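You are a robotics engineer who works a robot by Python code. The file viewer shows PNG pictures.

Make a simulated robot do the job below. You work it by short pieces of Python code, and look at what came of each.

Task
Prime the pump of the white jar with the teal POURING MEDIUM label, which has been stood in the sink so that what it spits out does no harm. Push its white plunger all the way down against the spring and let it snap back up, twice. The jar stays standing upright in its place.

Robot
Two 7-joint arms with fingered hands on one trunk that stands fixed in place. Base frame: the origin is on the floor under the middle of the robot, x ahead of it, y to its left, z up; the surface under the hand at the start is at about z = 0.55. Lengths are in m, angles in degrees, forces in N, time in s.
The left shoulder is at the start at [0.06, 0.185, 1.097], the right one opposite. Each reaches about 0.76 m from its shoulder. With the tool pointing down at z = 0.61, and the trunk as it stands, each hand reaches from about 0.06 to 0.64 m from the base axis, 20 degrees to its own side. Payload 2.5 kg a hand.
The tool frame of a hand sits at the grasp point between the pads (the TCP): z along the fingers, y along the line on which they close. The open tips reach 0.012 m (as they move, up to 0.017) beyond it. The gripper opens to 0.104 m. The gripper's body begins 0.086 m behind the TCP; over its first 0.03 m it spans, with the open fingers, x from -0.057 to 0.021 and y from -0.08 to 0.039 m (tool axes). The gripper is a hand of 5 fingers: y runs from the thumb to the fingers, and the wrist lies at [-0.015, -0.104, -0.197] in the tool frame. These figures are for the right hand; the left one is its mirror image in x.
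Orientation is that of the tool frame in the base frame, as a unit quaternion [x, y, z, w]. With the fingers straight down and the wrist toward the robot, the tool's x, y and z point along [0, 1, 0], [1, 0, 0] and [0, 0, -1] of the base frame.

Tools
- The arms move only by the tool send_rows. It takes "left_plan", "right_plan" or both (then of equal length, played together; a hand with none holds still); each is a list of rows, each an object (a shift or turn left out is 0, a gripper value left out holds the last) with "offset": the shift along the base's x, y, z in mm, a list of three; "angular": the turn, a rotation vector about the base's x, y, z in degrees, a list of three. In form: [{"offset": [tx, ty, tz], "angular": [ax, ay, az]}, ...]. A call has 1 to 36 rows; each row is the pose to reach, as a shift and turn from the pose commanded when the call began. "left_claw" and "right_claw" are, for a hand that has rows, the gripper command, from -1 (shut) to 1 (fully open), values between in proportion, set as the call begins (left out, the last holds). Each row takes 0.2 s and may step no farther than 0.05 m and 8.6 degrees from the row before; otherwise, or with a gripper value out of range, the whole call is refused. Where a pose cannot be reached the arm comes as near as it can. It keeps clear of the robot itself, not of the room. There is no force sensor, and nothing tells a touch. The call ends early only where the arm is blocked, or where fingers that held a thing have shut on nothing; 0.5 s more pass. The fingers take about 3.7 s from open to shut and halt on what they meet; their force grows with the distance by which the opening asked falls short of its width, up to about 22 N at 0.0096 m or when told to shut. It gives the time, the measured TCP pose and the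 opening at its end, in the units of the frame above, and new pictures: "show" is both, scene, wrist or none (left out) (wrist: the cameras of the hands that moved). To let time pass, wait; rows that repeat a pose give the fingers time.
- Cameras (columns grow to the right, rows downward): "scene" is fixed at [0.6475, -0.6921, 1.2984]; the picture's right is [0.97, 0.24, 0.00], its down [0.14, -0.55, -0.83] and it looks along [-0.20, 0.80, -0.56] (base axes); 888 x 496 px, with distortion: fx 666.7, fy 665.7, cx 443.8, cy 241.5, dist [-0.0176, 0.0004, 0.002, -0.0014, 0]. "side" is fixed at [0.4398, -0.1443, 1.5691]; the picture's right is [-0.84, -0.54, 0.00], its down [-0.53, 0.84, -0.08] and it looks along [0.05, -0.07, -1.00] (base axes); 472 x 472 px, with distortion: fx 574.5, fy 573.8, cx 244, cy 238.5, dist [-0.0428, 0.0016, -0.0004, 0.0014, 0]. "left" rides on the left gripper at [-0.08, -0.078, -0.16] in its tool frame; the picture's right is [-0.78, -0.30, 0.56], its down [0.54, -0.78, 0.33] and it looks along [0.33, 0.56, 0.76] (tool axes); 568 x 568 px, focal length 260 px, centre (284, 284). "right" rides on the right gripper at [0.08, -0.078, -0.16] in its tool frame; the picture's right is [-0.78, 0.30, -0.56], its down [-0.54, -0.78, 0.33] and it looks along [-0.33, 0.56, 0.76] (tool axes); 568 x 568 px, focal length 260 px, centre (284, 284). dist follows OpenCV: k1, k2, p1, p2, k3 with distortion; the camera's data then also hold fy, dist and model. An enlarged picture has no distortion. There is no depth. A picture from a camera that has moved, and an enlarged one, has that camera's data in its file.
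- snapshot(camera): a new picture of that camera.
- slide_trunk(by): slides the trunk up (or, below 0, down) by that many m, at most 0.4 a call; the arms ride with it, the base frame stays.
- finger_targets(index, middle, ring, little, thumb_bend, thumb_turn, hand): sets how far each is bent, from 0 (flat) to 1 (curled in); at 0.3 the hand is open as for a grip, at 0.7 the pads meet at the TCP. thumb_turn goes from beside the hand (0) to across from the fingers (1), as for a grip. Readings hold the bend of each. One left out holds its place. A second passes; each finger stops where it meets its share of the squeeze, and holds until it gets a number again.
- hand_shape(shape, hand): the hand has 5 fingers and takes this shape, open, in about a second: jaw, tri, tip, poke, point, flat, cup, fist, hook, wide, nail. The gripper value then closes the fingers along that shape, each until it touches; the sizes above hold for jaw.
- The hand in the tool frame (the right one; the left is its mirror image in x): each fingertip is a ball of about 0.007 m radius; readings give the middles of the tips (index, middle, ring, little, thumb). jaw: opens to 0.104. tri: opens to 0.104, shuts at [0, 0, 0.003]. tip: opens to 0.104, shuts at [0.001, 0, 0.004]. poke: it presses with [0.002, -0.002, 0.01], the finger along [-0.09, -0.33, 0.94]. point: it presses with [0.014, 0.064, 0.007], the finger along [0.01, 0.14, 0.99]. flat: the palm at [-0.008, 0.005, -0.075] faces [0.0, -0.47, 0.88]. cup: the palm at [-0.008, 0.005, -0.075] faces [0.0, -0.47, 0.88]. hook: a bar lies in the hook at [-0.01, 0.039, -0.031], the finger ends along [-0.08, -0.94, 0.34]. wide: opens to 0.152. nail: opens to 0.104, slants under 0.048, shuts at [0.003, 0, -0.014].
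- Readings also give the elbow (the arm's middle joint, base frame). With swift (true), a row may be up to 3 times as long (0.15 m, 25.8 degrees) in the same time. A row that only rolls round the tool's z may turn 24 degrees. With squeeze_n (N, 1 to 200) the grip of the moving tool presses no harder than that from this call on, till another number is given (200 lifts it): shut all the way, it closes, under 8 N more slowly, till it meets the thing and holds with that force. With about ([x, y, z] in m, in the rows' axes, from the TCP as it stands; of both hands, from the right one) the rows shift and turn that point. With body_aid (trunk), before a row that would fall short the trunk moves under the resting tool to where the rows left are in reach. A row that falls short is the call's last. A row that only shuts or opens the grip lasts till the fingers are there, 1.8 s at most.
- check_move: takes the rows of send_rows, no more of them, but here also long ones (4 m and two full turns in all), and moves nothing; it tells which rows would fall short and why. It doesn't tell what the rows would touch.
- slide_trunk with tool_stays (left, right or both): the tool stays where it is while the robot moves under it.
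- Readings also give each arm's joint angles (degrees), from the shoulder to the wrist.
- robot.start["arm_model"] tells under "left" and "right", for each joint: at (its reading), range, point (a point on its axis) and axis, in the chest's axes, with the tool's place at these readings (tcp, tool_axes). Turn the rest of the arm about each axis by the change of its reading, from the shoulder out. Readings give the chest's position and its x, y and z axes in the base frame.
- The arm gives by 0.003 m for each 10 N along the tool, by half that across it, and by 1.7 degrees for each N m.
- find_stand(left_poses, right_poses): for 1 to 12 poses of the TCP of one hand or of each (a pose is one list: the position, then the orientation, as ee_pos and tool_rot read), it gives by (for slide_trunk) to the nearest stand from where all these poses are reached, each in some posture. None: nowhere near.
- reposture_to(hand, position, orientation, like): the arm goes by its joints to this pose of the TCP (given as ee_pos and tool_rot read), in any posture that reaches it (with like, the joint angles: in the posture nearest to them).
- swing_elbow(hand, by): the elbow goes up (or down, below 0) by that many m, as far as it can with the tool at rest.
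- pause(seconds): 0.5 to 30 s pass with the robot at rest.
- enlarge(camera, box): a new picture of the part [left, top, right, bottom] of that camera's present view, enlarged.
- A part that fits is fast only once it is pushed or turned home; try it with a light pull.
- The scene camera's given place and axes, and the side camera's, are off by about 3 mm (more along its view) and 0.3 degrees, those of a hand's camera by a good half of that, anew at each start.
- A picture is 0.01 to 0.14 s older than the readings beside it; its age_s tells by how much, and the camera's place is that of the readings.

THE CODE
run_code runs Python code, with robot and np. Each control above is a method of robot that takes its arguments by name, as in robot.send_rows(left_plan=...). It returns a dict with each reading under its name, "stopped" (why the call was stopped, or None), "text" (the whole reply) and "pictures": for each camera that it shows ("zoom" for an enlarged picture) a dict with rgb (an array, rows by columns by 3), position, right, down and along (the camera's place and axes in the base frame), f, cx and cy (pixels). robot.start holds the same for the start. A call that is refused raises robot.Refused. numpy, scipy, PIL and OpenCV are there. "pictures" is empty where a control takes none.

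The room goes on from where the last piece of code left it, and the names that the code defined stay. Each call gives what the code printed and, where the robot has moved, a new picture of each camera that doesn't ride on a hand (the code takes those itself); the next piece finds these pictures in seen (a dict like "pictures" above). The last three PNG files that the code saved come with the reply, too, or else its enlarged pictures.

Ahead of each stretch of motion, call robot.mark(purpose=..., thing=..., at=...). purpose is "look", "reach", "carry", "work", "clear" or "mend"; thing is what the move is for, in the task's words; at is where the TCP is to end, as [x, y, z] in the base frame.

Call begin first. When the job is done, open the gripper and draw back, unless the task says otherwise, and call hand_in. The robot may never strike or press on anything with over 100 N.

Request:
begin()

```text
The code runs in /workdir/runs/start0.
t: 0.0
left_ee_pos: [0.4543, 0.0066, 1.0079]
left_tool_rot: [0.707, 0.707, 0.0, 0.0]
left_grip_width: 0.1035
left_shape: jaw
left_bend: [0.3, 0.3, 0.3, 0.3, 0.3, 0.97]
left_fingertips: [[-0.0057, 0.0577, 0.0022], [0.0122, 0.0589, 0.0036], [0.0285, 0.0599, 0.0003], [0.0429, 0.0573, -0.0188], [0.0, -0.0591, 0.0018]]
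left_joint angles: [80.3, 14.9, -55.3, 106.3, 47.8, -115.2, 67.2]
left_elbow: [0.3203, 0.2366, 1.0615]
right_ee_pos: [0.4145, -0.3402, 0.98]
right_tool_rot: [0.708, 0.707, 0.0, 0.0]
right_grip_width: 0.1036
right_shape: jaw
right_bend: [0.3, 0.3, 0.3, 0.3, 0.3, 0.97]
right_fingertips: [[0.0053, 0.0581, 0.0036], [-0.0111, 0.0591, 0.0038], [-0.028, 0.0587, -0.0005], [-0.0425, 0.0574, -0.0189], [0.0, -0.0597, 0.002]]
right_joint angles: [1.5, 92.2, 14.9, 116.5, 82.1, -70.8, 28.8]
right_elbow: [0.0803, -0.455, 1.1127]
trunk travel left (down, up): [-0.492, 0.448]
chest position: [0.0, 0.0006, 1.0967]
chest axes: [[1.0, -0.0002, 0.0], [0.0002, 1.0, 0.0], [0.0, 0.0, 1.0]]
at 0 s; pictures: scene, side
```

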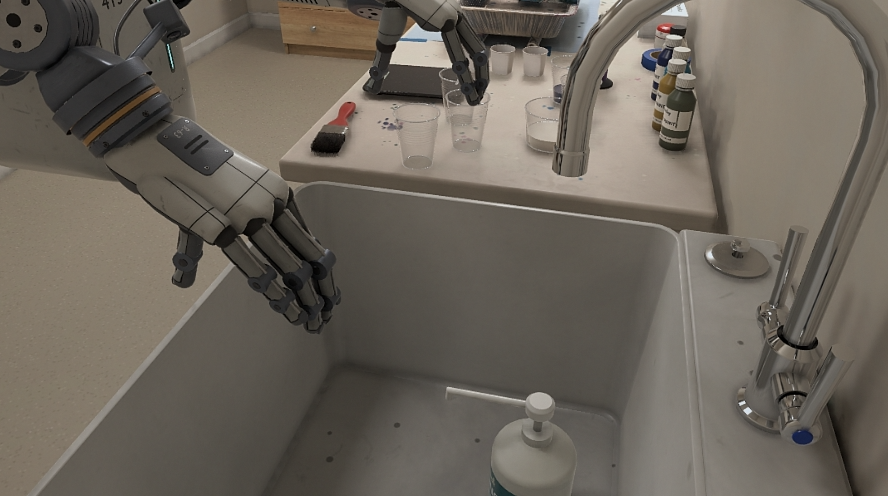

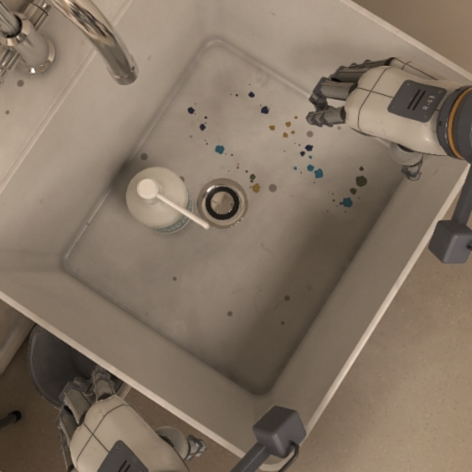

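```python
from PIL import Image
print(robot.start.keys())
print(robot.start['arm_model'])
for k,v in robot.start['pictures'].items():
    print(k,{a:b for a,b in v.items() if a!='rgb'})
z1=robot.enlarge(camera='scene',box=[430,356,600,496])['pictures']['zoom']
z2=robot.enlarge(camera='side',box=[115,150,225,260])['pictures']['zoom']
for z in (z1,z2): print({a:b for a,b in z.items() if a!='rgb'}, z['rgb'].shape)
Image.fromarray(z1['rgb']).save('z1.png');Image.fromarray(z2['rgb']).save('z2.png')
L0=robot.snapshot(camera='left')['pictures']['left'];R0=robot.snapshot(camera='right')['pictures']['right']
Image.fromarray(np.hstack([L0['rgb'],R0['rgb']])).save('w.png')
```

```text
dict_keys(['stopped', 'text', 't', 'left_ee_pos', 'left_tool_rot', 'left_grip_width', 'left_shape', 'left_bend', 'left_fingertips', 'left_joint angles', 'left_elbow', 'right_ee_pos', 'right_tool_rot', 'right_grip_width', 'right_shape', 'right_bend', 'right_fingertips', 'right_joint angles', 'right_elbow', 'trunk travel left (down, up)', 'chest position', 'chest axes', 'pictures', 'arm_model'])
{'left': {'at': [80.32, 14.88, -55.26, 106.33, 47.79, -115.17, 67.2], 'range': [[-66.0, 170.0], [-23.0, 147.0], [-147.0, 147.0], [2.0, 144.0], [-164.0, 164.0], [-115.0, 115.0], [-172.0, 172.0]], 'point': [[0.06, 0.1262, 0.0], [0.06, 0.185, 0.0], [0.1372, 0.2058, -0.0132], [0.3233, 0.2384, -0.0333], [0.3453, 0.1695, 0.0123], [0.3495, 0.022, 0.1097], [0.3826, 0.0219, 0.0658]], 'axis': [[0.0, -1.0, 0.0], [0.1681, 0.0, 0.9858], [-0.9527, -0.2568, 0.1624], [0.0061, -0.5507, -0.8347], [-0.0237, 0.8344, -0.5507], [-0.7364, -0.3871, -0.5549], [-0.6019, 0.0003, 0.7986]], 'slides': [False, False, False, False, False, False, False], 'tcp': [0.4539, 0.0069, -0.0876], 'tool_axes': [[0.0005, 1.0, 0.0], [1.0, -0.0005, 0.0001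], [0.0001, 0.0, -1.0]]}, 'right': {'at': [1.54, 92.21, 14.85, 116.55, 82.13, -70.81, 28.79], 'range': [[-66.0, 170.0], [-23.0, 147.0], [-147.0, 147.0], [2.0, 144.0], [-164.0, 164.0], [-115.0, 115.0], [-172.0, 172.0]], 'point': [[0.06, -0.1262, 0.0], [0.06, -0.185, 0.0], [0.0599, -0.2659, 0.0031], [0.0789, -0.4546, 0.016], [0.1589, -0.4345, 0.0388], [0.3107, -0.354, 0.0804], [0.3438, -0.354, 0.0364]], 'axis': [[0.0, -1.0, 0.0], [-0.9996, 0.0, -0.0269], [-0.001, -0.9993, 0.0385], [-0.2822, 0.0372, 0.9586], [0.8587, 0.4555, 0.2351], [0.3852, -0.876, 0.2902], [0.6015, -0.0001, -0.7988]], 'slides': [False, False, False, False, False, False, False], 'tcp': [0.4151, -0.339, -0.1169], 'tool_axes': [[-0.0005, 1.0, -0.0005], [1.0, 0.0005, -0.0003], [-0.0003, -0.0005, -1.0]]}}
scene {'position': array([ 0.6475, -0.6921,  1.2984]), 'right': array([0.9703, 0.2418, 0.    ]), 'down': array([ 0.1364, -0.5473, -0.8257]), 'along': array([-0.1997,  0.8012, -0.5641]), 'f': 666.7, 'cx': 443.8, 'cy': 241.5, 'fy': 665.7, 'dist': array([-0.0176,  0.0004,  0.002 , -0.0014,  0.    ]), 'model': 'radial', 'age_s': 0.105}
right {'position': array([ 0.3364, -0.2591,  1.139 ]), 'right': array([ 0.2972, -0.7752,  0.5575]), 'down': array([-0.7765, -0.536 , -0.3314]), 'along': array([ 0.5556, -0.3344, -0.7612]), 'f': 260.1, 'cx': 284.0, 'cy': 284.0, 'age_s': 0.043}
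left {'position': array([ 0.3763, -0.0724,  1.1698]), 'right': array([-0.2964, -0.7767, -0.5558]), 'down': array([-0.7768,  0.5347, -0.3328]), 'along': array([ 0.5556,  0.3331, -0.7618]), 'f': 260.1, 'cx': 284.0, 'cy': 284.0, 'age_s': 0.023}
side {'position': array([ 0.4398, -0.1443,  1.5691]), 'right': array([-0.8437, -0.5368,  0.    ]), 'down': array([-0.5349,  0.8407, -0.084 ]), 'along': array([ 0.0451, -0.0709, -0.9965]), 'f': 574.5, 'cx': 244.0, 'cy': 238.5, 'fy': 573.8, 'dist': array([-0.0428,  0.0016, -0.0004,  0.0014,  0.    ]), 'model': 'radial', 'age_s': 0.073}
{'position': array([ 0.6475, -0.6921,  1.2984]), 'right': array([0.9703, 0.2418, 0.    ]), 'down': array([ 0.1364, -0.5473, -0.8257]), 'along': array([-0.1997,  0.8012, -0.5641]), 'f': 2360.8, 'cx': 190.6, 'cy': -405.8, 'age_s': 0.105} (498, 888, 3)
{'position': array([ 0.4398, -0.1443,  1.5691]), 'right': array([-0.8437, -0.5368,  0.    ]), 'down': array([-0.5349,  0.8407, -0.084 ]), 'along': array([ 0.0451, -0.0709, -0.9965]), 'f': 2453.1, 'cx': 552.9, 'cy': 379.7, 'age_s': 0.073} (472, 472, 3)
at 0 s; pictures: z1.png, z2.png, w.png
```

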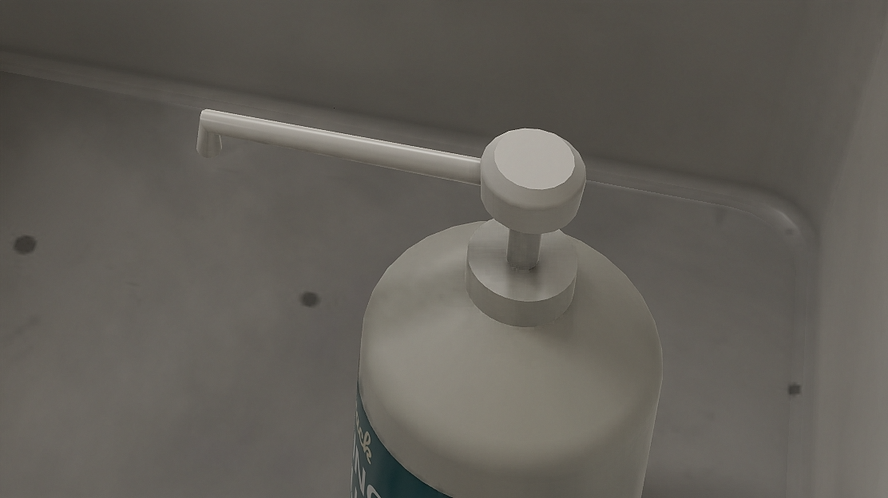

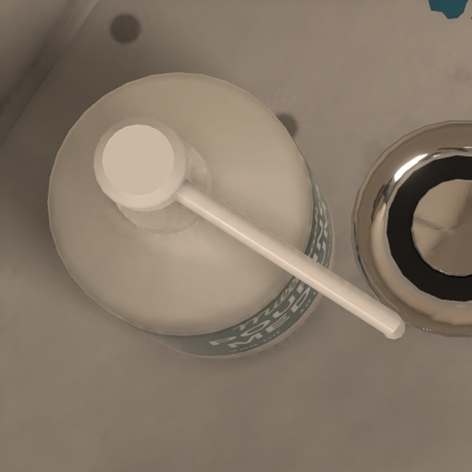

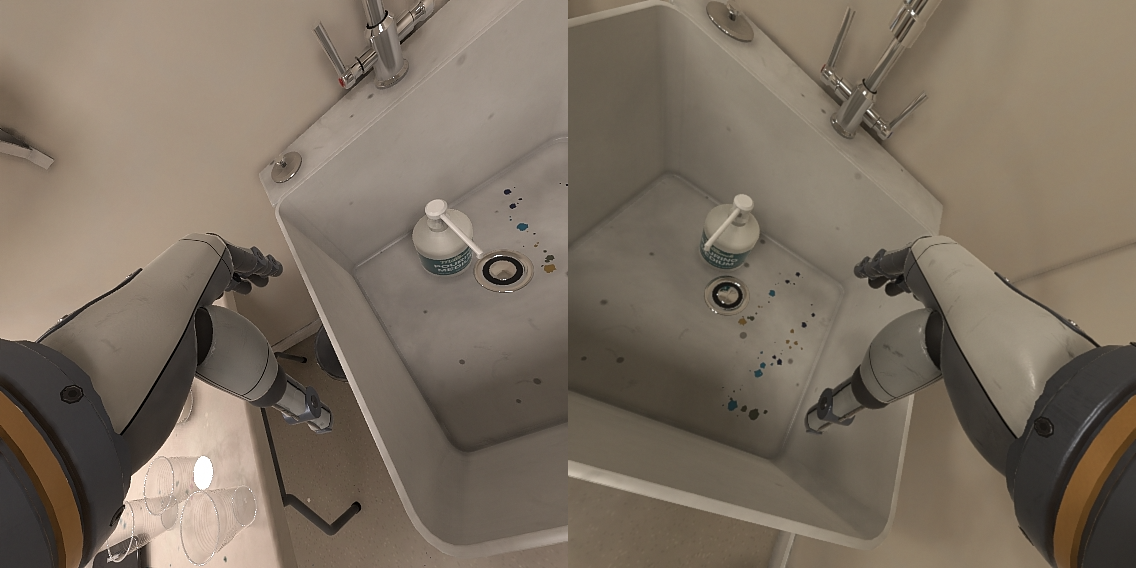

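```python
z3=robot.enlarge(camera='left',box=[395,185,495,285])['pictures']['zoom']
z4=robot.enlarge(camera='right',box=[115,180,215,280])['pictures']['zoom']
z5=robot.enlarge(camera='scene',box=[465,375,613,458])['pictures']['zoom']
for z in (z3,z4,z5): print({a:b for a,b in z.items() if a!='rgb'}, z['rgb'].shape)
Image.fromarray(z3['rgb']).save('z3.png');Image.fromarray(z4['rgb']).save('z4.png');Image.fromarray(z5['rgb']).save('z5.png')
```

```text
{'position': array([ 0.3763, -0.0724,  1.1698]), 'right': array([-0.2964, -0.7767, -0.5558]), 'down': array([-0.7768,  0.5347, -0.3328]), 'along': array([ 0.5556,  0.3331, -0.7618]), 'f': 1477.4, 'cx': -630.5, 'cy': 562.3, 'age_s': 0.023} (568, 568, 3)
{'position': array([ 0.3364, -0.2591,  1.139 ]), 'right': array([ 0.2972, -0.7752,  0.5575]), 'down': array([-0.7765, -0.536 , -0.3314]), 'along': array([ 0.5556, -0.3344, -0.7612]), 'f': 1477.4, 'cx': 959.9, 'cy': 590.7, 'age_s': 0.043} (568, 568, 3)
{'position': array([ 0.6475, -0.6921,  1.2984]), 'right': array([0.9703, 0.2418, 0.    ]), 'down': array([ 0.1364, -0.5473, -0.8257]), 'along': array([-0.1997,  0.8012, -0.5641]), 'f': 3980.1, 'cx': -126.2, 'cy': -797.9, 'age_s': 0.105} (498, 888, 3)
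at 0 s; pictures: z3.png, z4.png, z5.png
```

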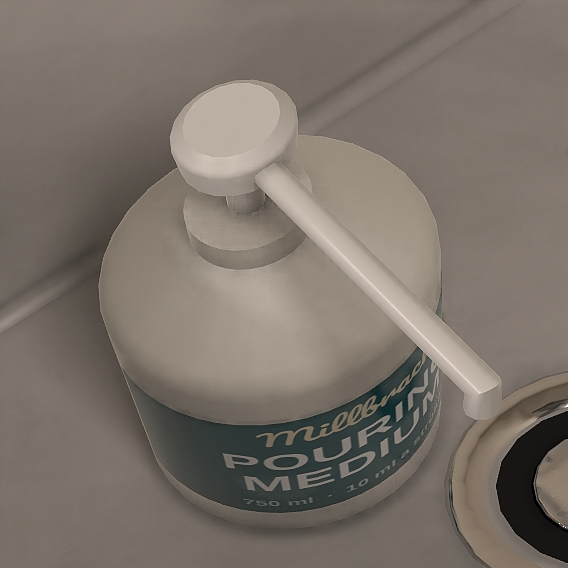

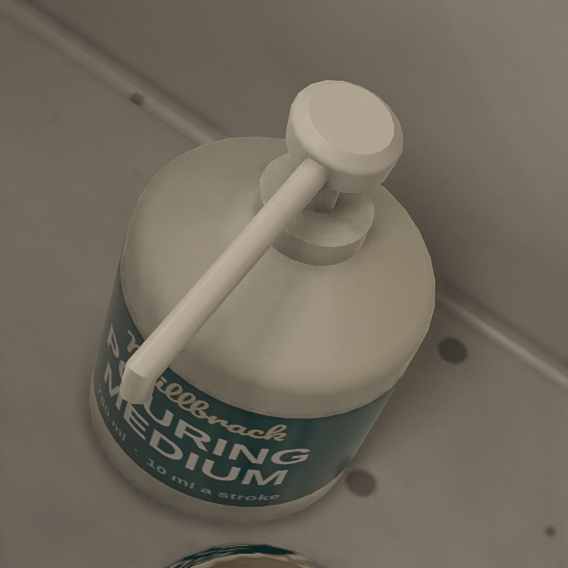

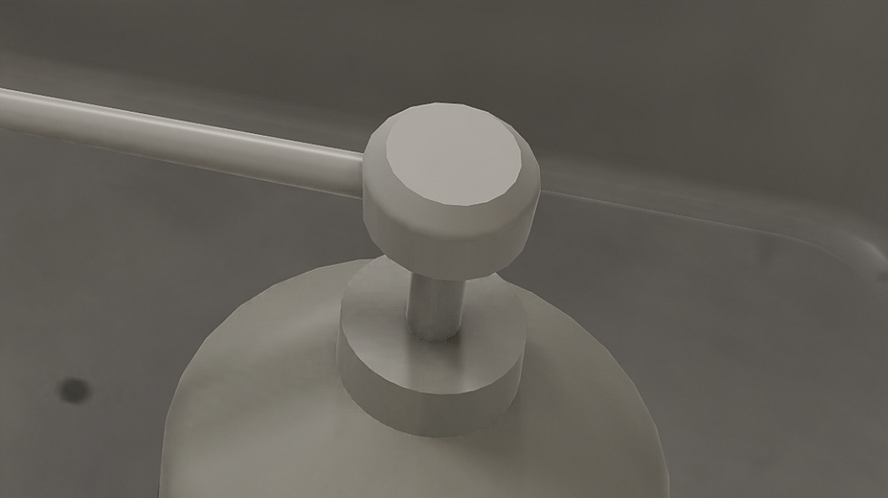

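```python
import cv2
from scipy.spatial.transform import Rotation as Rot
def ray(c,u,v):
    if 'dist' in c:
        K=np.array([[c['f'],0,c['cx']],[0,c.get('fy',c['f']),c['cy']],[0,0,1]])
        x,y=cv2.undistortPoints(np.array([[[u,v]]],float),K,np.array(c['dist']))[0,0]
    else: x,y=(u-c['cx'])/c['f'],(v-c['cy'])/c['f']
    d=np.array(c['along'])+x*np.array(c['right'])+y*np.array(c['down'])
    return np.array(c['position']),d/np.linalg.norm(d)
def proj(c,P):
    P=np.atleast_2d(P)-c['position']
    X=np.stack([P@c['right'],P@c['down'],P@c['along']],1)
    if 'dist' in c:
        K=np.array([[c['f'],0,c['cx']],[0,c.get('fy',c['f']),c['cy']],[0,0,1]])
        return cv2.projectPoints(X,np.zeros(3),np.zeros(3),K,np.array(c['dist']))[0][:,0]
    return np.stack([c['cx']+c['f']*X[:,0]/X[:,2],c['cy']+c['f']*X[:,1]/X[:,2]],1)
def tri(*obs):
    A=np.zeros((3,3));b=np.zeros(3);rs=[]
    for c,u,v in obs:
        o,d=ray(c,u,v);M=np.eye(3)-np.outer(d,d);A+=M;b+=M@o;rs.append((o,M))
    P=np.linalg.solve(A,b)
    return P,[round(np.linalg.norm(M@(P-o))*1000,1) for o,M in rs]
def onz(c,u,v,z):
    o,d=ray(c,u,v);return o+d*(z-o[2])/d[2]
np.set_printoptions(precision=4,suppress=True)
S=robot.start['pictures']
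H,e=tri((z5,454,154),(z2,138,160),(z3,231,120),(z4,351,118));print('head',H,e)
print(tri((z5,454,154),(z2,138,160)),tri((z3,231,120),(z4,351,118)))
print('spout',tri((z1,205,112),(z2,397,329),(z3,490,384),(z4,135,368)))
print('tap end',tri((S['scene'],570,168),(S['side'],127,73)))
print('drain',tri((S['side'],222,203),(L0,503,270),(R0,727-568,296)))
from PIL import ImageDraw
def circ(P,r,n=60):
    a=np.linspace(0,2*np.pi,n);return np.array(P)+r*np.stack([np.cos(a),np.sin(a),0*a],1)
from scipy.optimize import least_squares
Hs=onz(z5,454,154,H[2])
def fitc(c,pts,Hs):
    def f(p):
        return [np.linalg.norm(onz(c,u,v,p[0])[:2]-Hs[:2])-p[1] for u,v in pts]
    r=least_squares(f,[Hs[2]-0.02,0.015]);return r.x[0]-Hs[2],r.x[1],r.fun
print('top',fitc(z5,[(386,150),(522,158),(450,102),(460,205)],Hs))
print('head bottom',fitc(z5,[(364,222),(385,256),(412,273),(450,280),(493,272),(522,250)],Hs))
print('collar top',fitc(z5,[(341,315),(526,325),(430,394),(380,381),(490,381)],Hs))
print('collar bottom',fitc(z5,[(340,372),(435,437),(380,422),(490,420),(518,385)],Hs))
print('stem bottom',fitc(z5,[(433,341),(408,322),(459,326)],Hs))
Hl=onz(z3,231,120,H[2])
print('jar bottom',fitc(z3,[(285,528),(200,506),(165,470),(360,511)],Hl))
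```

```text
head [ 0.6316 -0.1903  0.7574] [np.float64(2.4), np.float64(1.7), np.float64(2.0), np.float64(1.6)]
(array([ 0.6312, -0.1903,  0.7577]), [np.float64(2.0), np.float64(2.0)]) (array([ 0.6361, -0.1907,  0.7515]), [np.float64(1.0), np.float64(1.0)])
spout (array([ 0.5294, -0.1901,  0.7513]), [np.float64(2.3), np.float64(1.4), np.float64(2.3), np.float64(1.3)])
tap end (array([ 0.6324, -0.2498,  1.068 ]), [np.float64(0.2), np.float64(0.2)])
drain (array([ 0.5537, -0.2514,  0.544 ]), [np.float64(1.3), np.float64(2.5), np.float64(2.4)])
top (np.float64(0.0003159495757013575), np.float64(0.012069890639636306), array([ 0.    , -0.0001,  0.    ,  0.    ]))
head bottom (np.float64(-0.01610522286649574), np.float64(0.015019201466852749), array([ 0.0002,  0.0003,  0.0003, -0.0002, -0.0004, -0.0002]))
collar top (np.float64(-0.04479101654962658), np.float64(0.016931929110978884), array([ 0.0002, -0.    , -0.0002,  0.0008, -0.0008]))
collar bottom (np.float64(-0.05661179456033205), np.float64(0.016674626668556843), array([ 0.0002,  0.    ,  0.0003, -0.0006, -0.    ]))
stem bottom (np.float64(-0.04466830192457272), np.float64(0.004718059779285305), array([-0.    ,  0.0001, -0.0001]))
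jar bottom (np.float64(0.41244300287146407), np.float64(0.28268765478063035), array([0., 0., 0., 0.]))
at 0 s; pictures: none, as the robot has not moved
```

```python
print('plug',tri((S['scene'],740,246),(L0,283,163),(R0,729-568,12)))
print('back-left corner',tri((S['scene'],676,234),(L0,279,206),(R0,668-568,3)))
for z in (0.85,0.87,0.89):
    print(z,'scene front',onz(S['scene'],130,387,z),onz(S['scene'],40,490,z),'side front',onz(S['side'],380,315,z),onz(S['side'],330,394,z),'R',onz(R0,700-568,509,z))
    print(z,'scene left',onz(S['scene'],500,205,z),'side left',onz(S['side'],100,362,z))
R_0=Rot.from_quat(robot.start['right_tool_rot'])
fd=np.array([-0.09,-0.33,0.94]);fd/=np.linalg.norm(fd)
a=R_0.apply(fd);b=np.array([0,0,-1.]);ax=np.cross(a,b);ang=np.arcsin(np.linalg.norm(ax));rv=ax/np.linalg.norm(ax)*ang
print(np.degrees(rv))
Rg=Rot.from_rotvec(rv)*R_0
tip=np.array([0.002,-0.002,0.01])
H0=np.array([0.6325,-0.1903,0.7565])
Pg=H0-Rg.apply(tip);print(Pg,'wrist',Pg+Rg.apply([-0.015,-0.104,-0.197]),'cam',Pg+Rg.apply([0.08,-0.078,-0.16]))
P0=np.array(robot.start['right_ee_pos'])
rows=[{'offset':list((Pg+[0,0,dz]-P0)*1000),'angular':list(np.degrees(rv))} for dz in (0.04,0,-0.045)]
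r=robot.check_move(right_plan=rows);print(r['text'])
```

```text
plug (array([ 0.8182, -0.0282,  0.8775]), [np.float64(3.4), np.float64(2.3), np.float64(4.3)])
back-left corner (array([0.7568, 0.0194, 0.8568]), [np.float64(0.9), np.float64(1.9), np.float64(2.5)])
0.85 scene front [ 0.2697 -0.3503  0.85  ] [ 0.268  -0.4615  0.85  ] side front [ 0.2781 -0.2056  0.85  ] [ 0.2796 -0.0898  0.85  ] R [ 0.2754 -0.3317  0.85  ]
0.85 scene left [0.5392 0.044  0.85  ] side left [0.5405 0.0304 0.85  ]
0.87 scene front [ 0.2865 -0.3655  0.87  ] [ 0.285  -0.4717  0.87  ] side front [ 0.2826 -0.2039  0.87  ] [ 0.284  -0.0913  0.87  ] R [ 0.2797 -0.3267  0.87  ]
0.87 scene left [0.544  0.0112 0.87  ] side left [0.5377 0.0255 0.87  ]
0.89 scene front [ 0.3034 -0.3808  0.89  ] [ 0.3019 -0.482   0.89  ] side front [ 0.2871 -0.2022  0.89  ] [ 0.2885 -0.0928  0.89  ] R [ 0.2839 -0.3216  0.89  ]
0.89 scene left [ 0.5488 -0.0217  0.89  ] side left [0.5349 0.0207 0.89  ]
[  5.234  -19.2986   0.    ]
[ 0.6311 -0.1932  0.7664] wrist [ 0.4681 -0.2241  0.9158] cam [ 0.5036 -0.1266  0.8982]
right hand would fall short: row 1, 2, 3 (row 1: joint 1, 2 at its end (1 is at the shoulder); short by 0.047 m and 3.0 degrees; another posture of the arm reaches the last pose; with body_aid the robot looks for a place from which the rows are in reach)
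right fingertips at the last pose, as now bent (base frame): [[0.687, -0.187, 0.738], [0.689, -0.203, 0.736], [0.688, -0.221, 0.738], [0.68, -0.237, 0.754], [0.577, -0.191, 0.7]]
at 0 s; pictures: scene, side
```

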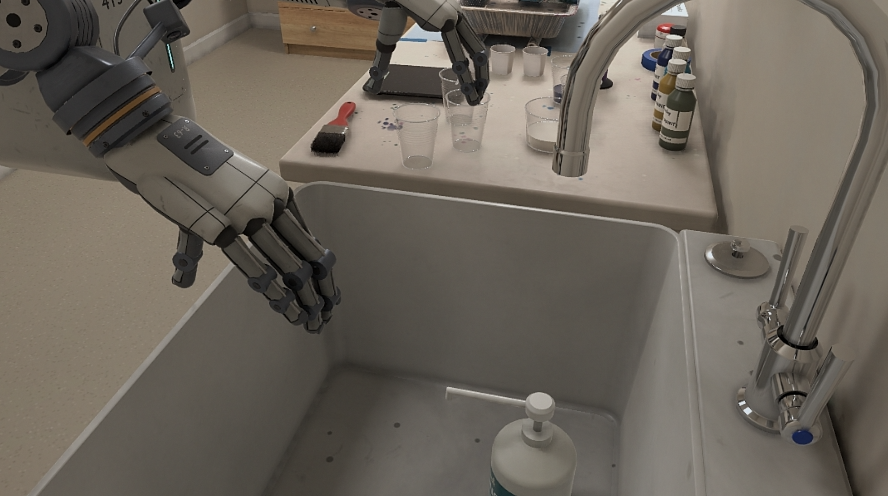

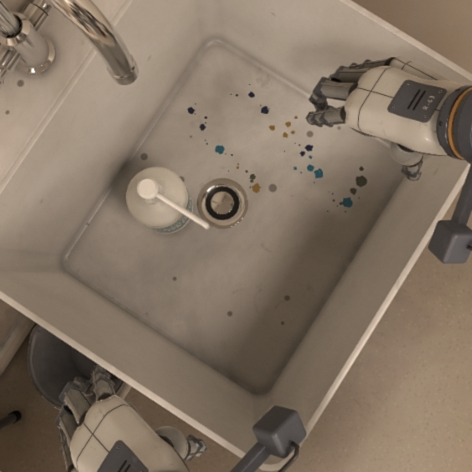

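```python
M=robot.start['arm_model']['right'];C=np.array(robot.start['chest position'])
def fk(q):
    R=Rot.identity();t=np.zeros(3);pts=[]
    for i in range(7):
        p=np.array(M['point'][i]);a=np.array(M['axis'][i]);a=a/np.linalg.norm(a)
        pts.append(R.apply(p)+t+C)
        Ri=Rot.from_rotvec(a*np.radians(q[i]-M['at'][i]))
        t=t+R.apply(p-Ri.apply(p));R=R*Ri
    return R.apply(M['tcp'])+t+C,R*Rot.from_matrix(np.array(M['tool_axes']).T),np.array(pts)
q0=np.array(M['at']);lo,hi=np.array(M['range']).T
def ik(P,R,ez,qi):
    def f(q):
        p,r,pts=fk(q);return np.r_[(p-P)*1000,(r*R.inv()).as_rotvec()*300,(pts[3][2]-ez)*100]
    r=least_squares(f,qi,bounds=(lo+1,hi-1));return r.x,r.cost
Pa=Pg+[0,0,0.04]
for ez in (0.98,1.0,1.02,1.04,1.06):
    q,c=ik(Pa,Rg,ez,np.array([60,30,-60,60,80,-50,30.]))
    print(ez,q.round(1),round(c,3),fk(q)[2][3])
    if ez in(1.0,1.04):
        for s in np.linspace(0,1,9):
            p,r,pts=fk(q0+(q-q0)*s);print('   ',p,'z',r.apply([0,0,1]).round(2),'elb',pts[3].round(3),'wr',pts[5].round(3),'cam',(p+r.apply([0.08,-0.078,-0.16])).round(3))
```

```text
0.98 [ 54.7  41.4 -63.7  79.5  26.3 -40.2  54. ] 0.0 [ 0.2402 -0.3494  0.98  ]
1.0 [ 61.1  43.2 -74.3  79.5  26.6 -37.9  61.5] 0.0 [ 0.2465 -0.3552  1.    ]
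    [ 0.4151 -0.3384  0.9798] z [-0. -0. -1.] elb [ 0.079 -0.454  1.113] wr [ 0.311 -0.353  1.177] cam [ 0.337 -0.258  1.14 ]
    [ 0.4402 -0.3588  0.9523] z [ 0.05  0.08 -0.99] elb [ 0.082 -0.454  1.083] wr [ 0.324 -0.377  1.143] cam [ 0.364 -0.283  1.115]
    [ 0.4656 -0.3672  0.9198] z [ 0.1   0.15 -0.98] elb [ 0.093 -0.45   1.055] wr [ 0.341 -0.387  1.105] cam [ 0.391 -0.296  1.085]
    [ 0.4924 -0.3619  0.8861] z [ 0.14  0.19 -0.97] elb [ 0.11  -0.442  1.03 ] wr [ 0.362 -0.383  1.066] cam [ 0.417 -0.294  1.053]
    [ 0.5207 -0.3436  0.855 ] z [ 0.17  0.2  -0.96] elb [ 0.133 -0.43   1.01 ] wr [ 0.385 -0.366  1.031] cam [ 0.442 -0.278  1.021]
    [ 0.5497 -0.3143  0.83  ] z [ 0.19  0.2  -0.96] elb [ 0.16  -0.416  0.997] wr [ 0.409 -0.338  1.002] cam [ 0.464 -0.249  0.993]
    [ 0.5785 -0.2771  0.8131] z [ 0.23  0.18 -0.96] elb [ 0.188 -0.398  0.991] wr [ 0.431 -0.303  0.979] cam [ 0.483 -0.211  0.97 ]
    [ 0.6058 -0.2356  0.8053] z [ 0.27  0.14 -0.95] elb [ 0.218 -0.378  0.992] wr [ 0.451 -0.263  0.964] cam [ 0.496 -0.169  0.952]
    [ 0.6311 -0.1932  0.8064] z [ 0.33  0.09 -0.94] elb [ 0.247 -0.355  1.   ] wr [ 0.468 -0.224  0.956] cam [ 0.504 -0.127  0.938]
1.02 [ 67.9  44.1 -85.2  79.5  26.4 -35.5  69.2] 0.0 [ 0.2532 -0.3579  1.02  ]
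1.04 [ 74.8  44.  -96.1  79.5  25.7 -33.3  77.3] 0.0 [ 0.2601 -0.3577  1.04  ]
    [ 0.4151 -0.3384  0.9798] z [-0. -0. -1.] elb [ 0.079 -0.454  1.113] wr [ 0.311 -0.353  1.177] cam [ 0.337 -0.258  1.14 ]
    [ 0.4405 -0.3565  0.9477] z [ 0.05  0.1  -0.99] elb [ 0.083 -0.454  1.083] wr [ 0.325 -0.376  1.139] cam [ 0.368 -0.283  1.113]
    [ 0.4669 -0.36    0.9111] z [ 0.09  0.18 -0.98] elb [ 0.095 -0.45   1.056] wr [ 0.344 -0.383  1.097] cam [ 0.397 -0.293  1.08 ]
    [ 0.495  -0.3484  0.875 ] z [ 0.13  0.23 -0.96] elb [ 0.116 -0.442  1.033] wr [ 0.366 -0.374  1.056] cam [ 0.425 -0.287  1.046]
    [ 0.524  -0.3239  0.8436] z [ 0.16  0.25 -0.96] elb [ 0.142 -0.43   1.017] wr [ 0.39  -0.352  1.021] cam [ 0.45  -0.265  1.014]
    [ 0.5529 -0.2908  0.8201] z [ 0.19  0.25 -0.95] elb [ 0.171 -0.415  1.01 ] wr [ 0.413 -0.32   0.993] cam [ 0.471 -0.232  0.987]
    [ 0.5805 -0.2544  0.806 ] z [ 0.22  0.22 -0.95] elb [ 0.203 -0.398  1.011] wr [ 0.434 -0.285  0.972] cam [ 0.487 -0.194  0.966]
    [ 0.6064 -0.2203  0.8014] z [ 0.27  0.16 -0.95] elb [ 0.233 -0.379  1.021] wr [ 0.452 -0.251  0.96 ] cam [ 0.497 -0.156  0.95 ]
    [ 0.6311 -0.1932  0.8064] z [ 0.33  0.09 -0.94] elb [ 0.26  -0.358  1.04 ] wr [ 0.468 -0.224  0.956] cam [ 0.504 -0.127  0.938]
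1.06 [  81.6   43.  -107.    79.5   24.3  -31.1   86.2] 0.0 [ 0.2673 -0.3546  1.06  ]
at 0 s; pictures: none, as the robot has not moved
```

```python
Pa=Pg+[0,0,0.04]
robot.mark(purpose='reach',thing='white plunger of the POURING MEDIUM jar',at=[float(x) for x in Pa])
r=robot.hand_shape(shape='poke',hand='right');print(r['text'])
```

```text
t: 1.6
left_ee_pos: [0.4543, 0.0067, 1.0079]
left_tool_rot: [0.707, 0.707, 0.0, 0.0]
left_grip_width: 0.1035
left_shape: jaw
left_bend: [0.3, 0.3, 0.3, 0.3, 0.3, 0.97]
left_fingertips: [[-0.0057, 0.0577, 0.0022], [0.0122, 0.0589, 0.0036], [0.0285, 0.0599, 0.0003], [0.0429, 0.0573, -0.0188], [0.0, -0.0591, 0.0018]]
left_joint angles: [80.3, 14.9, -55.3, 106.3, 47.8, -115.2, 67.2]
left_elbow: [0.3203, 0.2366, 1.0615]
right_ee_pos: [0.4146, -0.3401, 0.98]
right_tool_rot: [0.708, 0.707, 0.0, 0.0]
right_grip_width: 0.0
right_shape: poke
right_bend: [0.66, 0.9, 0.92, 0.93, 1.0, 0.95]
right_fingertips: [[0.0013, 0.0059, 0.0053], [-0.0087, -0.0023, -0.0431], [-0.0246, -0.0069, -0.0505], [-0.038, -0.0088, -0.057], [0.0097, 0.0017, -0.0394]]
right_joint angles: [1.6, 92.2, 14.9, 116.6, 82.1, -70.8, 28.8]
right_elbow: [0.0795, -0.4548, 1.1142]
trunk travel left (down, up): [-0.492, 0.448]
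chest position: [0.0, 0.0006, 1.0967]
chest axes: [[1.0, 0.0, 0.0], [0.0, 1.0, 0.0], [0.0, 0.0, 1.0]]
at 2 s; pictures: scene, side
```

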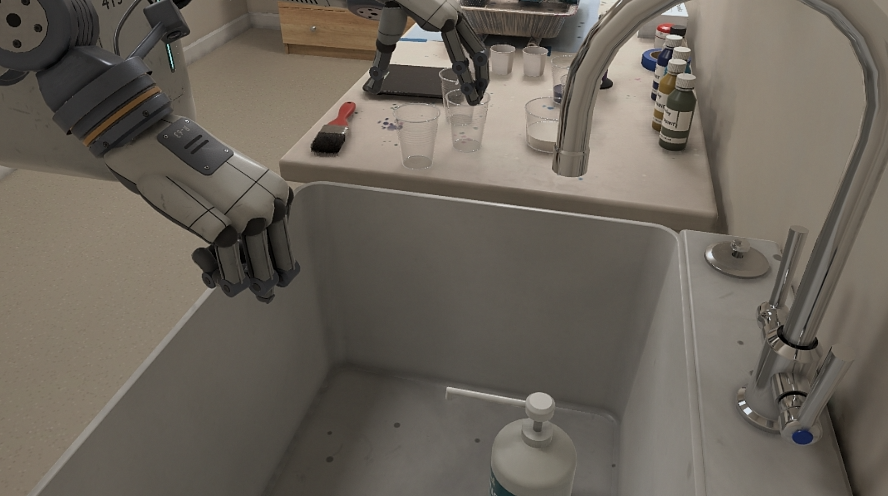

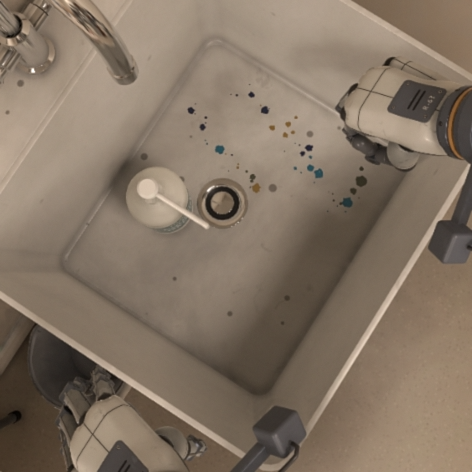

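```python
def marks(z,r,name,extra=[]):
    im=Image.fromarray(z['rgb']);d=ImageDraw.Draw(im)
    P=np.array(r['right_ee_pos']);R=Rot.from_quat(r['right_tool_rot'])
    for p,col in [(P+R.apply(r['right_fingertips'][0]),'red')]+extra:
        u,v=proj(z,p)[0];d.ellipse([u-2,v-2,u+2,v+2],fill=col)
    im.save(name);return im
a=robot.enlarge(camera='scene',box=[130,170,380,320]);print(a.get('right_fingertips'))
P=np.array(r['right_ee_pos']);R=Rot.from_quat(r['right_tool_rot'])
marks(a['pictures']['zoom'],r,'a.png',[(P+R.apply(tip),'lime')])
b=robot.enlarge(camera='right',box=[220,220,420,420])
marks(b['pictures']['zoom'],r,'b.png',[(P+R.apply(tip),'lime')])
```

```text
None
at 2 s; pictures: a.png, b.png
```

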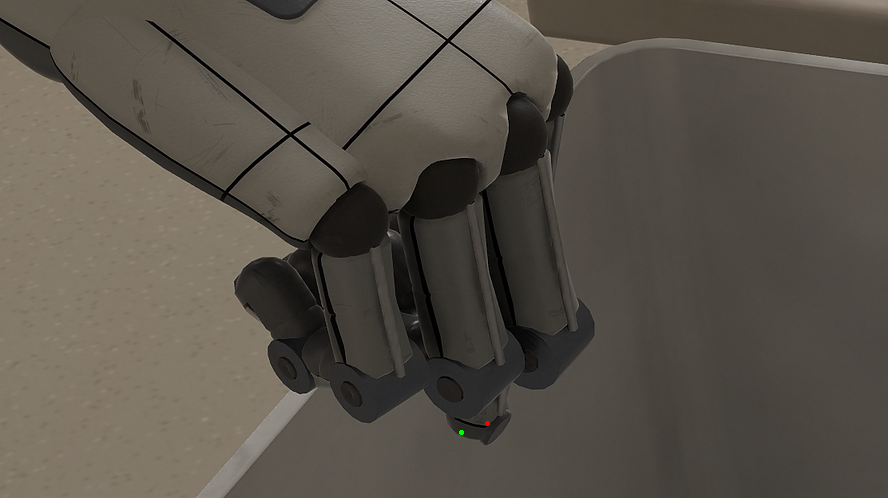

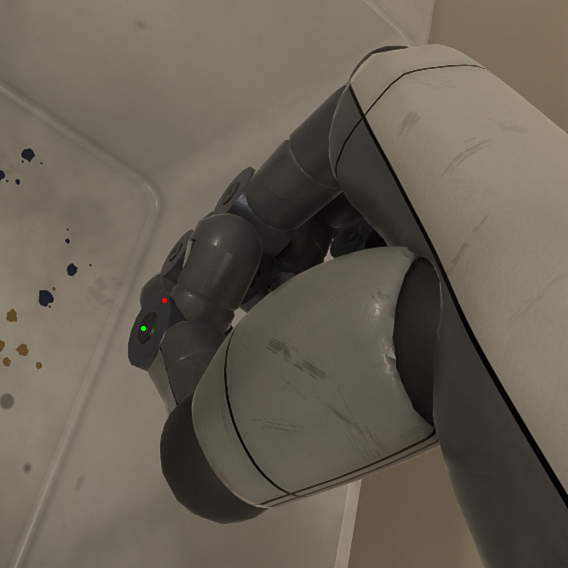

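```python
ball=np.array([0.0013,0.0045,0.005])
Pg=H0+[0,0,0.007]-Rg.apply(ball)
Pa=Pg+[0,0,0.035]
q,c=ik(Pa,Rg,1.01,np.array([60,30,-60,60,80,-50,30.]));print(q,c)
robot.mark(purpose='reach',thing='white plunger of the POURING MEDIUM jar',at=[float(x) for x in Pa])
r=robot.reposture_to(hand='right',position=[float(x) for x in Pa],orientation=[float(x) for x in Rg.as_quat()],like=[float(x) for x in q]);print(r['text'])
def ballpos(r): return np.array(r['right_ee_pos'])+Rot.from_quat(r['right_tool_rot']).apply(r['right_fingertips'][0])
print(ballpos(r))
a=robot.enlarge(camera='scene',box=[420,310,660,460])['pictures']['zoom'];marks(a,r,'a.png',[(H0,'lime')])
b=robot.enlarge(camera='left',box=[385,150,505,270])['pictures']['zoom'];marks(b,r,'b.png',[(H0,'lime')])
c=robot.enlarge(camera='right',box=[150,220,370,440])['pictures']['zoom'];marks(c,r,'c.png',[(H0,'lime')])
```

```text
[ 64.4237  44.2144 -81.0099  80.5343  24.9613 -36.6313  67.6333] 6.433183793236684e-26
t: 4.7
left_ee_pos: [0.4543, 0.0068, 1.0079]
left_tool_rot: [0.707, 0.707, 0.0, 0.0]
left_grip_width: 0.1035
left_shape: jaw
left_bend: [0.3, 0.3, 0.3, 0.3, 0.3, 0.97]
left_fingertips: [[-0.0057, 0.0577, 0.0022], [0.0122, 0.0589, 0.0036], [0.0285, 0.0599, 0.0003], [0.0429, 0.0573, -0.0188], [0.0, -0.0591, 0.0018]]
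left_joint angles: [80.4, 14.8, -55.2, 106.3, 47.8, -115.2, 67.2]
left_elbow: [0.3203, 0.2366, 1.0615]
right_ee_pos: [0.6266, -0.1917, 0.8012]
right_tool_rot: [0.696, 0.697, 0.15, 0.087]
right_grip_width: 0.0
right_shape: poke
right_bend: [0.71, 0.93, 0.95, 0.96, 1.0, 1.0]
right_fingertips: [[0.0017, 0.0009, 0.0028], [-0.0094, -0.003, -0.0466], [-0.0251, -0.0073, -0.0546], [-0.0376, -0.0092, -0.0603], [0.006, -0.0034, -0.0412]]
right_joint angles: [62.4, 43.8, -77.6, 80.6, 25.2, -37.6, 65.0]
right_elbow: [0.2461, -0.358, 1.0034]
trunk travel left (down, up): [-0.492, 0.448]
chest position: [0.0, 0.0007, 1.0964]
chest axes: [[1.0, 0.0, 0.0], [0.0, 1.0, -0.0001], [0.0, 0.0001, 1.0]]
[ 0.6283 -0.1898  0.799 ]
at 5 s; pictures: scene, side, a.png, b.png, c.png
```

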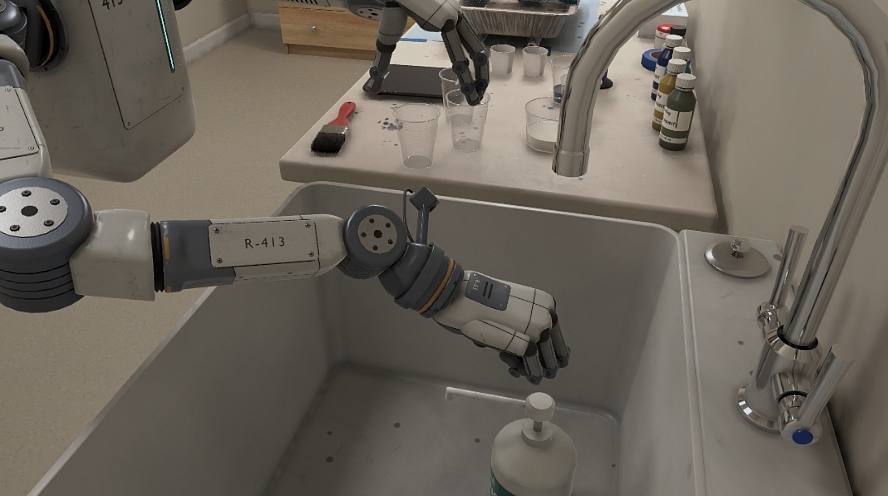

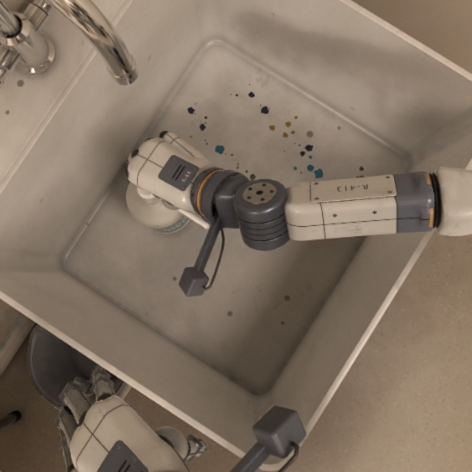

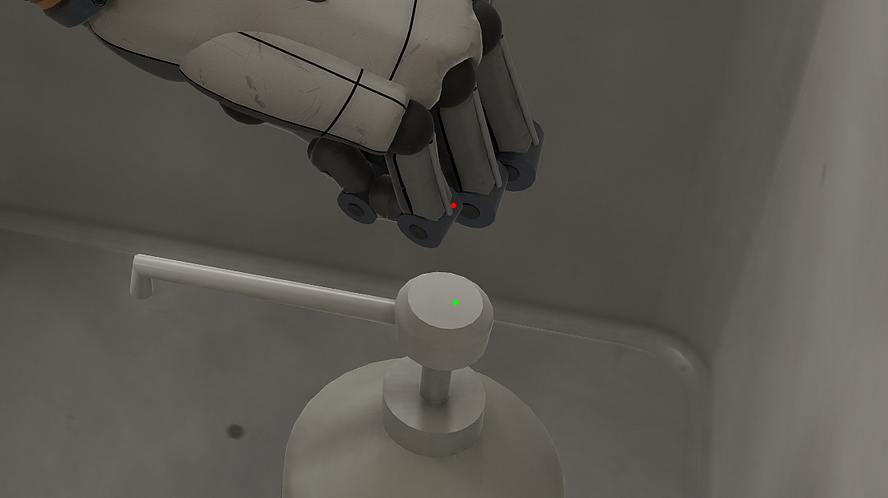

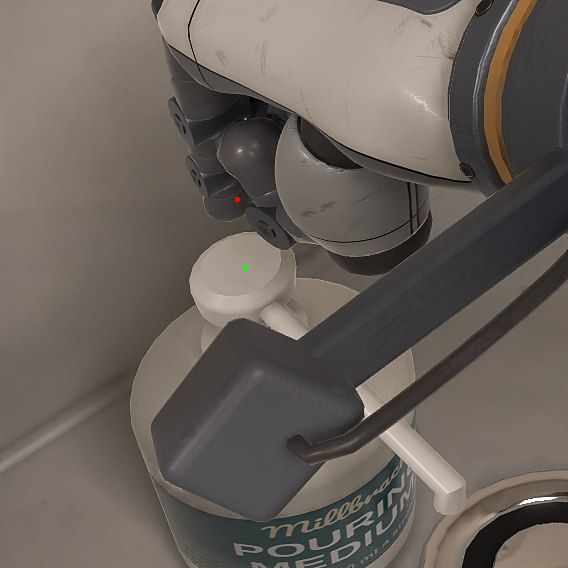

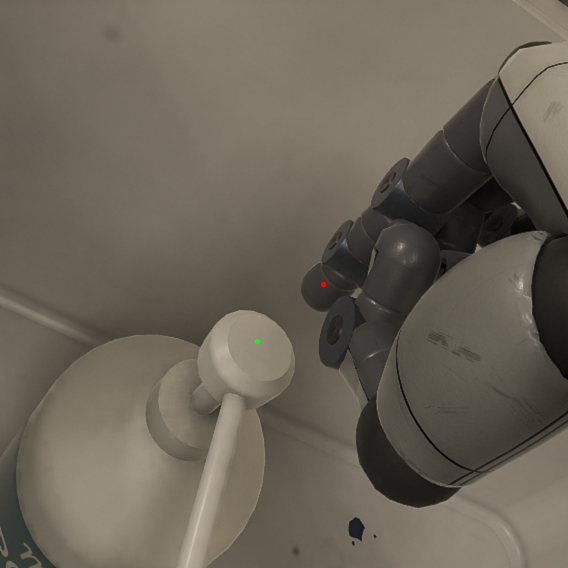

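```python
print(tri((c,259,345),(c,259,345),(c,259,345),(z5,454,154),(z2,138,160),(z3,231,120),(z4,351,118)))
a0=a;c0=c
Pstart=np.array(r['right_ee_pos'])
robot.mark(purpose='work',thing='white plunger of the POURING MEDIUM jar',at=[float(x) for x in Pstart+[0.004,-0.0004,-0.069]])
rows=[{'offset':[2,-0.2,-11]},{'offset':[4,-0.4,-23]}]+[{'offset':[4,-0.4,-z]} for z in (32,39,46,53,59,65,69)]
r=robot.send_rows(right_plan=rows);print(r['text'],r['stopped']);print(ballpos(r))
def look(r):
    a=robot.enlarge(camera='scene',box=[420,340,660,490])['pictures']['zoom'];marks(a,r,'a.png')
    b=robot.enlarge(camera='left',box=[385,170,505,290])['pictures']['zoom'];marks(b,r,'b.png')
    c=robot.enlarge(camera='right',box=[150,240,410,500])['pictures']['zoom'];marks(c,r,'c.png')
    return a,b,c
a,b,c=look(r)
```

```text
(array([ 0.6314, -0.1905,  0.7573]), [np.float64(0.4), np.float64(0.4), np.float64(0.4), np.float64(2.1), np.float64(2.0), np.float64(2.3), np.float64(1.3)])
t: 7.0
left_ee_pos: [0.4525, 0.0072, 1.009]
left_tool_rot: [0.707, 0.707, 0.0, 0.001]
left_grip_width: 0.1035
left_shape: jaw
left_bend: [0.3, 0.3, 0.3, 0.3, 0.3, 0.97]
left_fingertips: [[-0.0057, 0.0577, 0.0022], [0.0122, 0.0589, 0.0036], [0.0285, 0.0599, 0.0003], [0.0429, 0.0573, -0.0188], [0.0, -0.0591, 0.0018]]
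left_joint angles: [80.3, 14.9, -55.3, 106.3, 47.8, -115.2, 67.2]
left_elbow: [0.3203, 0.2366, 1.0615]
right_ee_pos: [0.6307, -0.1922, 0.7435]
right_tool_rot: [0.696, 0.695, 0.156, 0.089]
right_grip_width: 0.0
right_shape: poke
right_bend: [0.71, 0.93, 0.95, 0.96, 1.0, 1.0]
right_fingertips: [[0.0019, 0.0004, 0.0026], [-0.0094, -0.003, -0.0466], [-0.0251, -0.0073, -0.0546], [-0.0376, -0.0092, -0.0603], [0.006, -0.0034, -0.0412]]
right_joint angles: [54.5, 38.0, -74.7, 69.7, 15.5, -29.4, 68.8]
right_elbow: [0.2494, -0.3368, 0.971]
right joints allow a turn about the tool's z of: [90.0, -60.0]
trunk travel left (down, up): [-0.492, 0.448]
chest position: [-0.0023, 0.0002, 1.0965]
chest axes: [[1.0, 0.0, 0.0016], [0.0, 1.0, -0.0003], [-0.0016, 0.0003, 1.0]] None
[ 0.6319 -0.1901  0.7414]
at 7 s; pictures: scene, side, a.png, b.png, c.png
```

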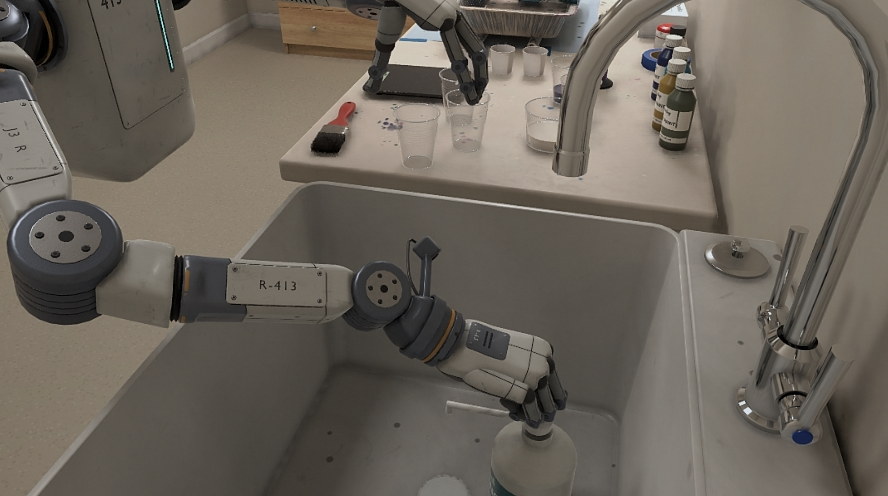

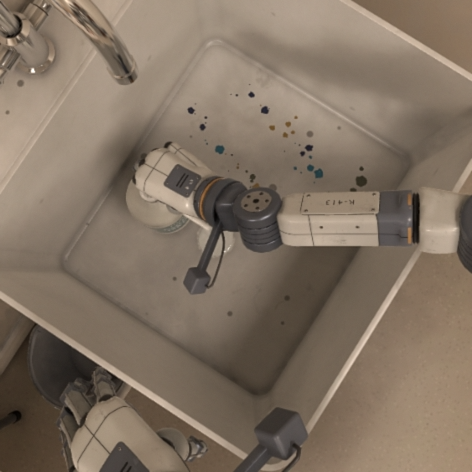

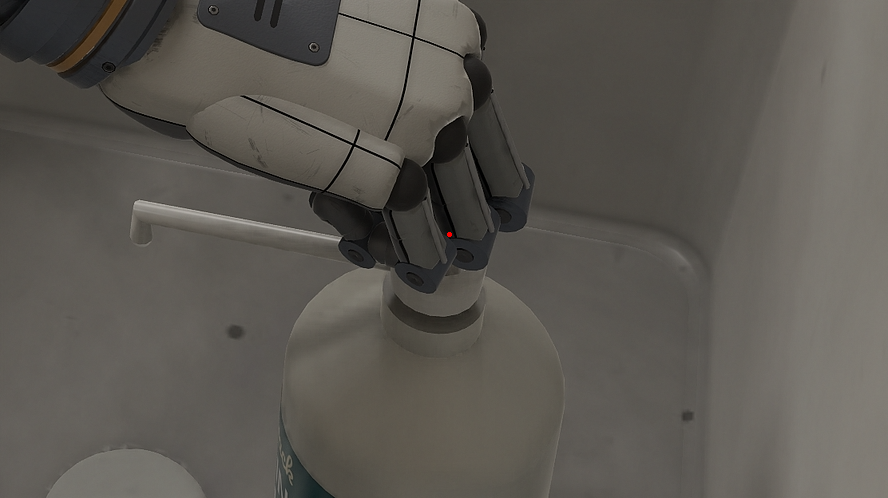

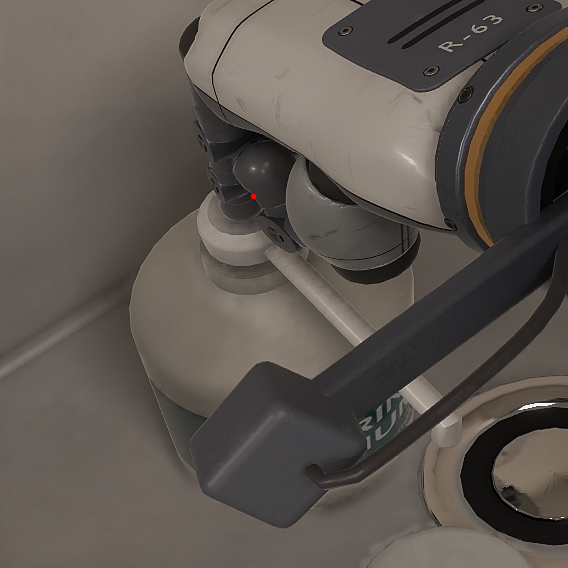

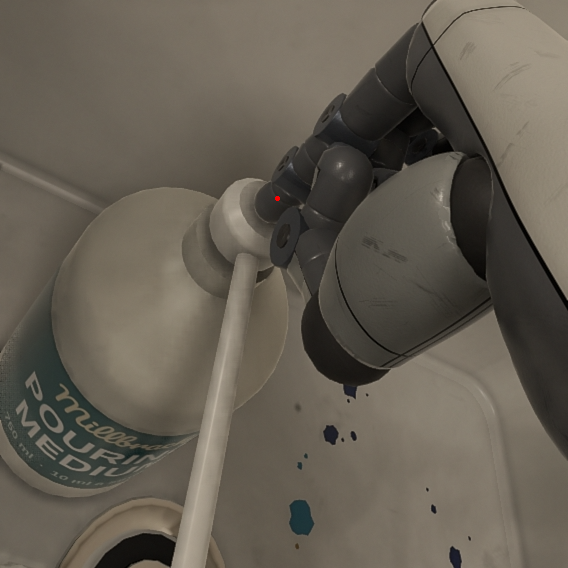

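```python
def ony(c,u,v,y):
    o,d=ray(c,u,v);return o+d*(y-o[1])/d[1]
print(ony(a0,135,255,-0.1903),ony(a,135,201,-0.1903))
s1=robot.enlarge(camera='scene',box=[435,380,583,463])['pictures']['zoom']
robot.mark(purpose='work',thing='white plunger of the POURING MEDIUM jar',at=[float(x) for x in Pstart+[0.004,-0.0004,-0.074]])
r=robot.send_rows(right_plan=[{'offset':[0,0,-2.5]},{'offset':[0,0,-5]}]);print(r['right_ee_pos'],r['right_tool_rot'],r['right_fingertips'][0],r['chest position'],r['stopped']);print(ballpos(r))
s2=robot.enlarge(camera='scene',box=[435,380,583,463])['pictures']['zoom']
Image.fromarray(s1['rgb']).save('a.png');Image.fromarray(s2['rgb']).save('b.png')
c=robot.enlarge(camera='right',box=[150,240,410,500])['pictures']['zoom'];marks(c,r,'c.png')
```

```text
[ 0.5261 -0.1903  0.7512] [ 0.5261 -0.1903  0.7292]
[0.6331, -0.1917, 0.7409] [0.695, 0.695, 0.16, 0.09] [0.0031, -0.0018, 0.0015] [-0.0016, 0.0004, 1.096] None
[ 0.6319 -0.1884  0.7392]
at 8 s; pictures: scene, side, a.png, b.png, c.png
```

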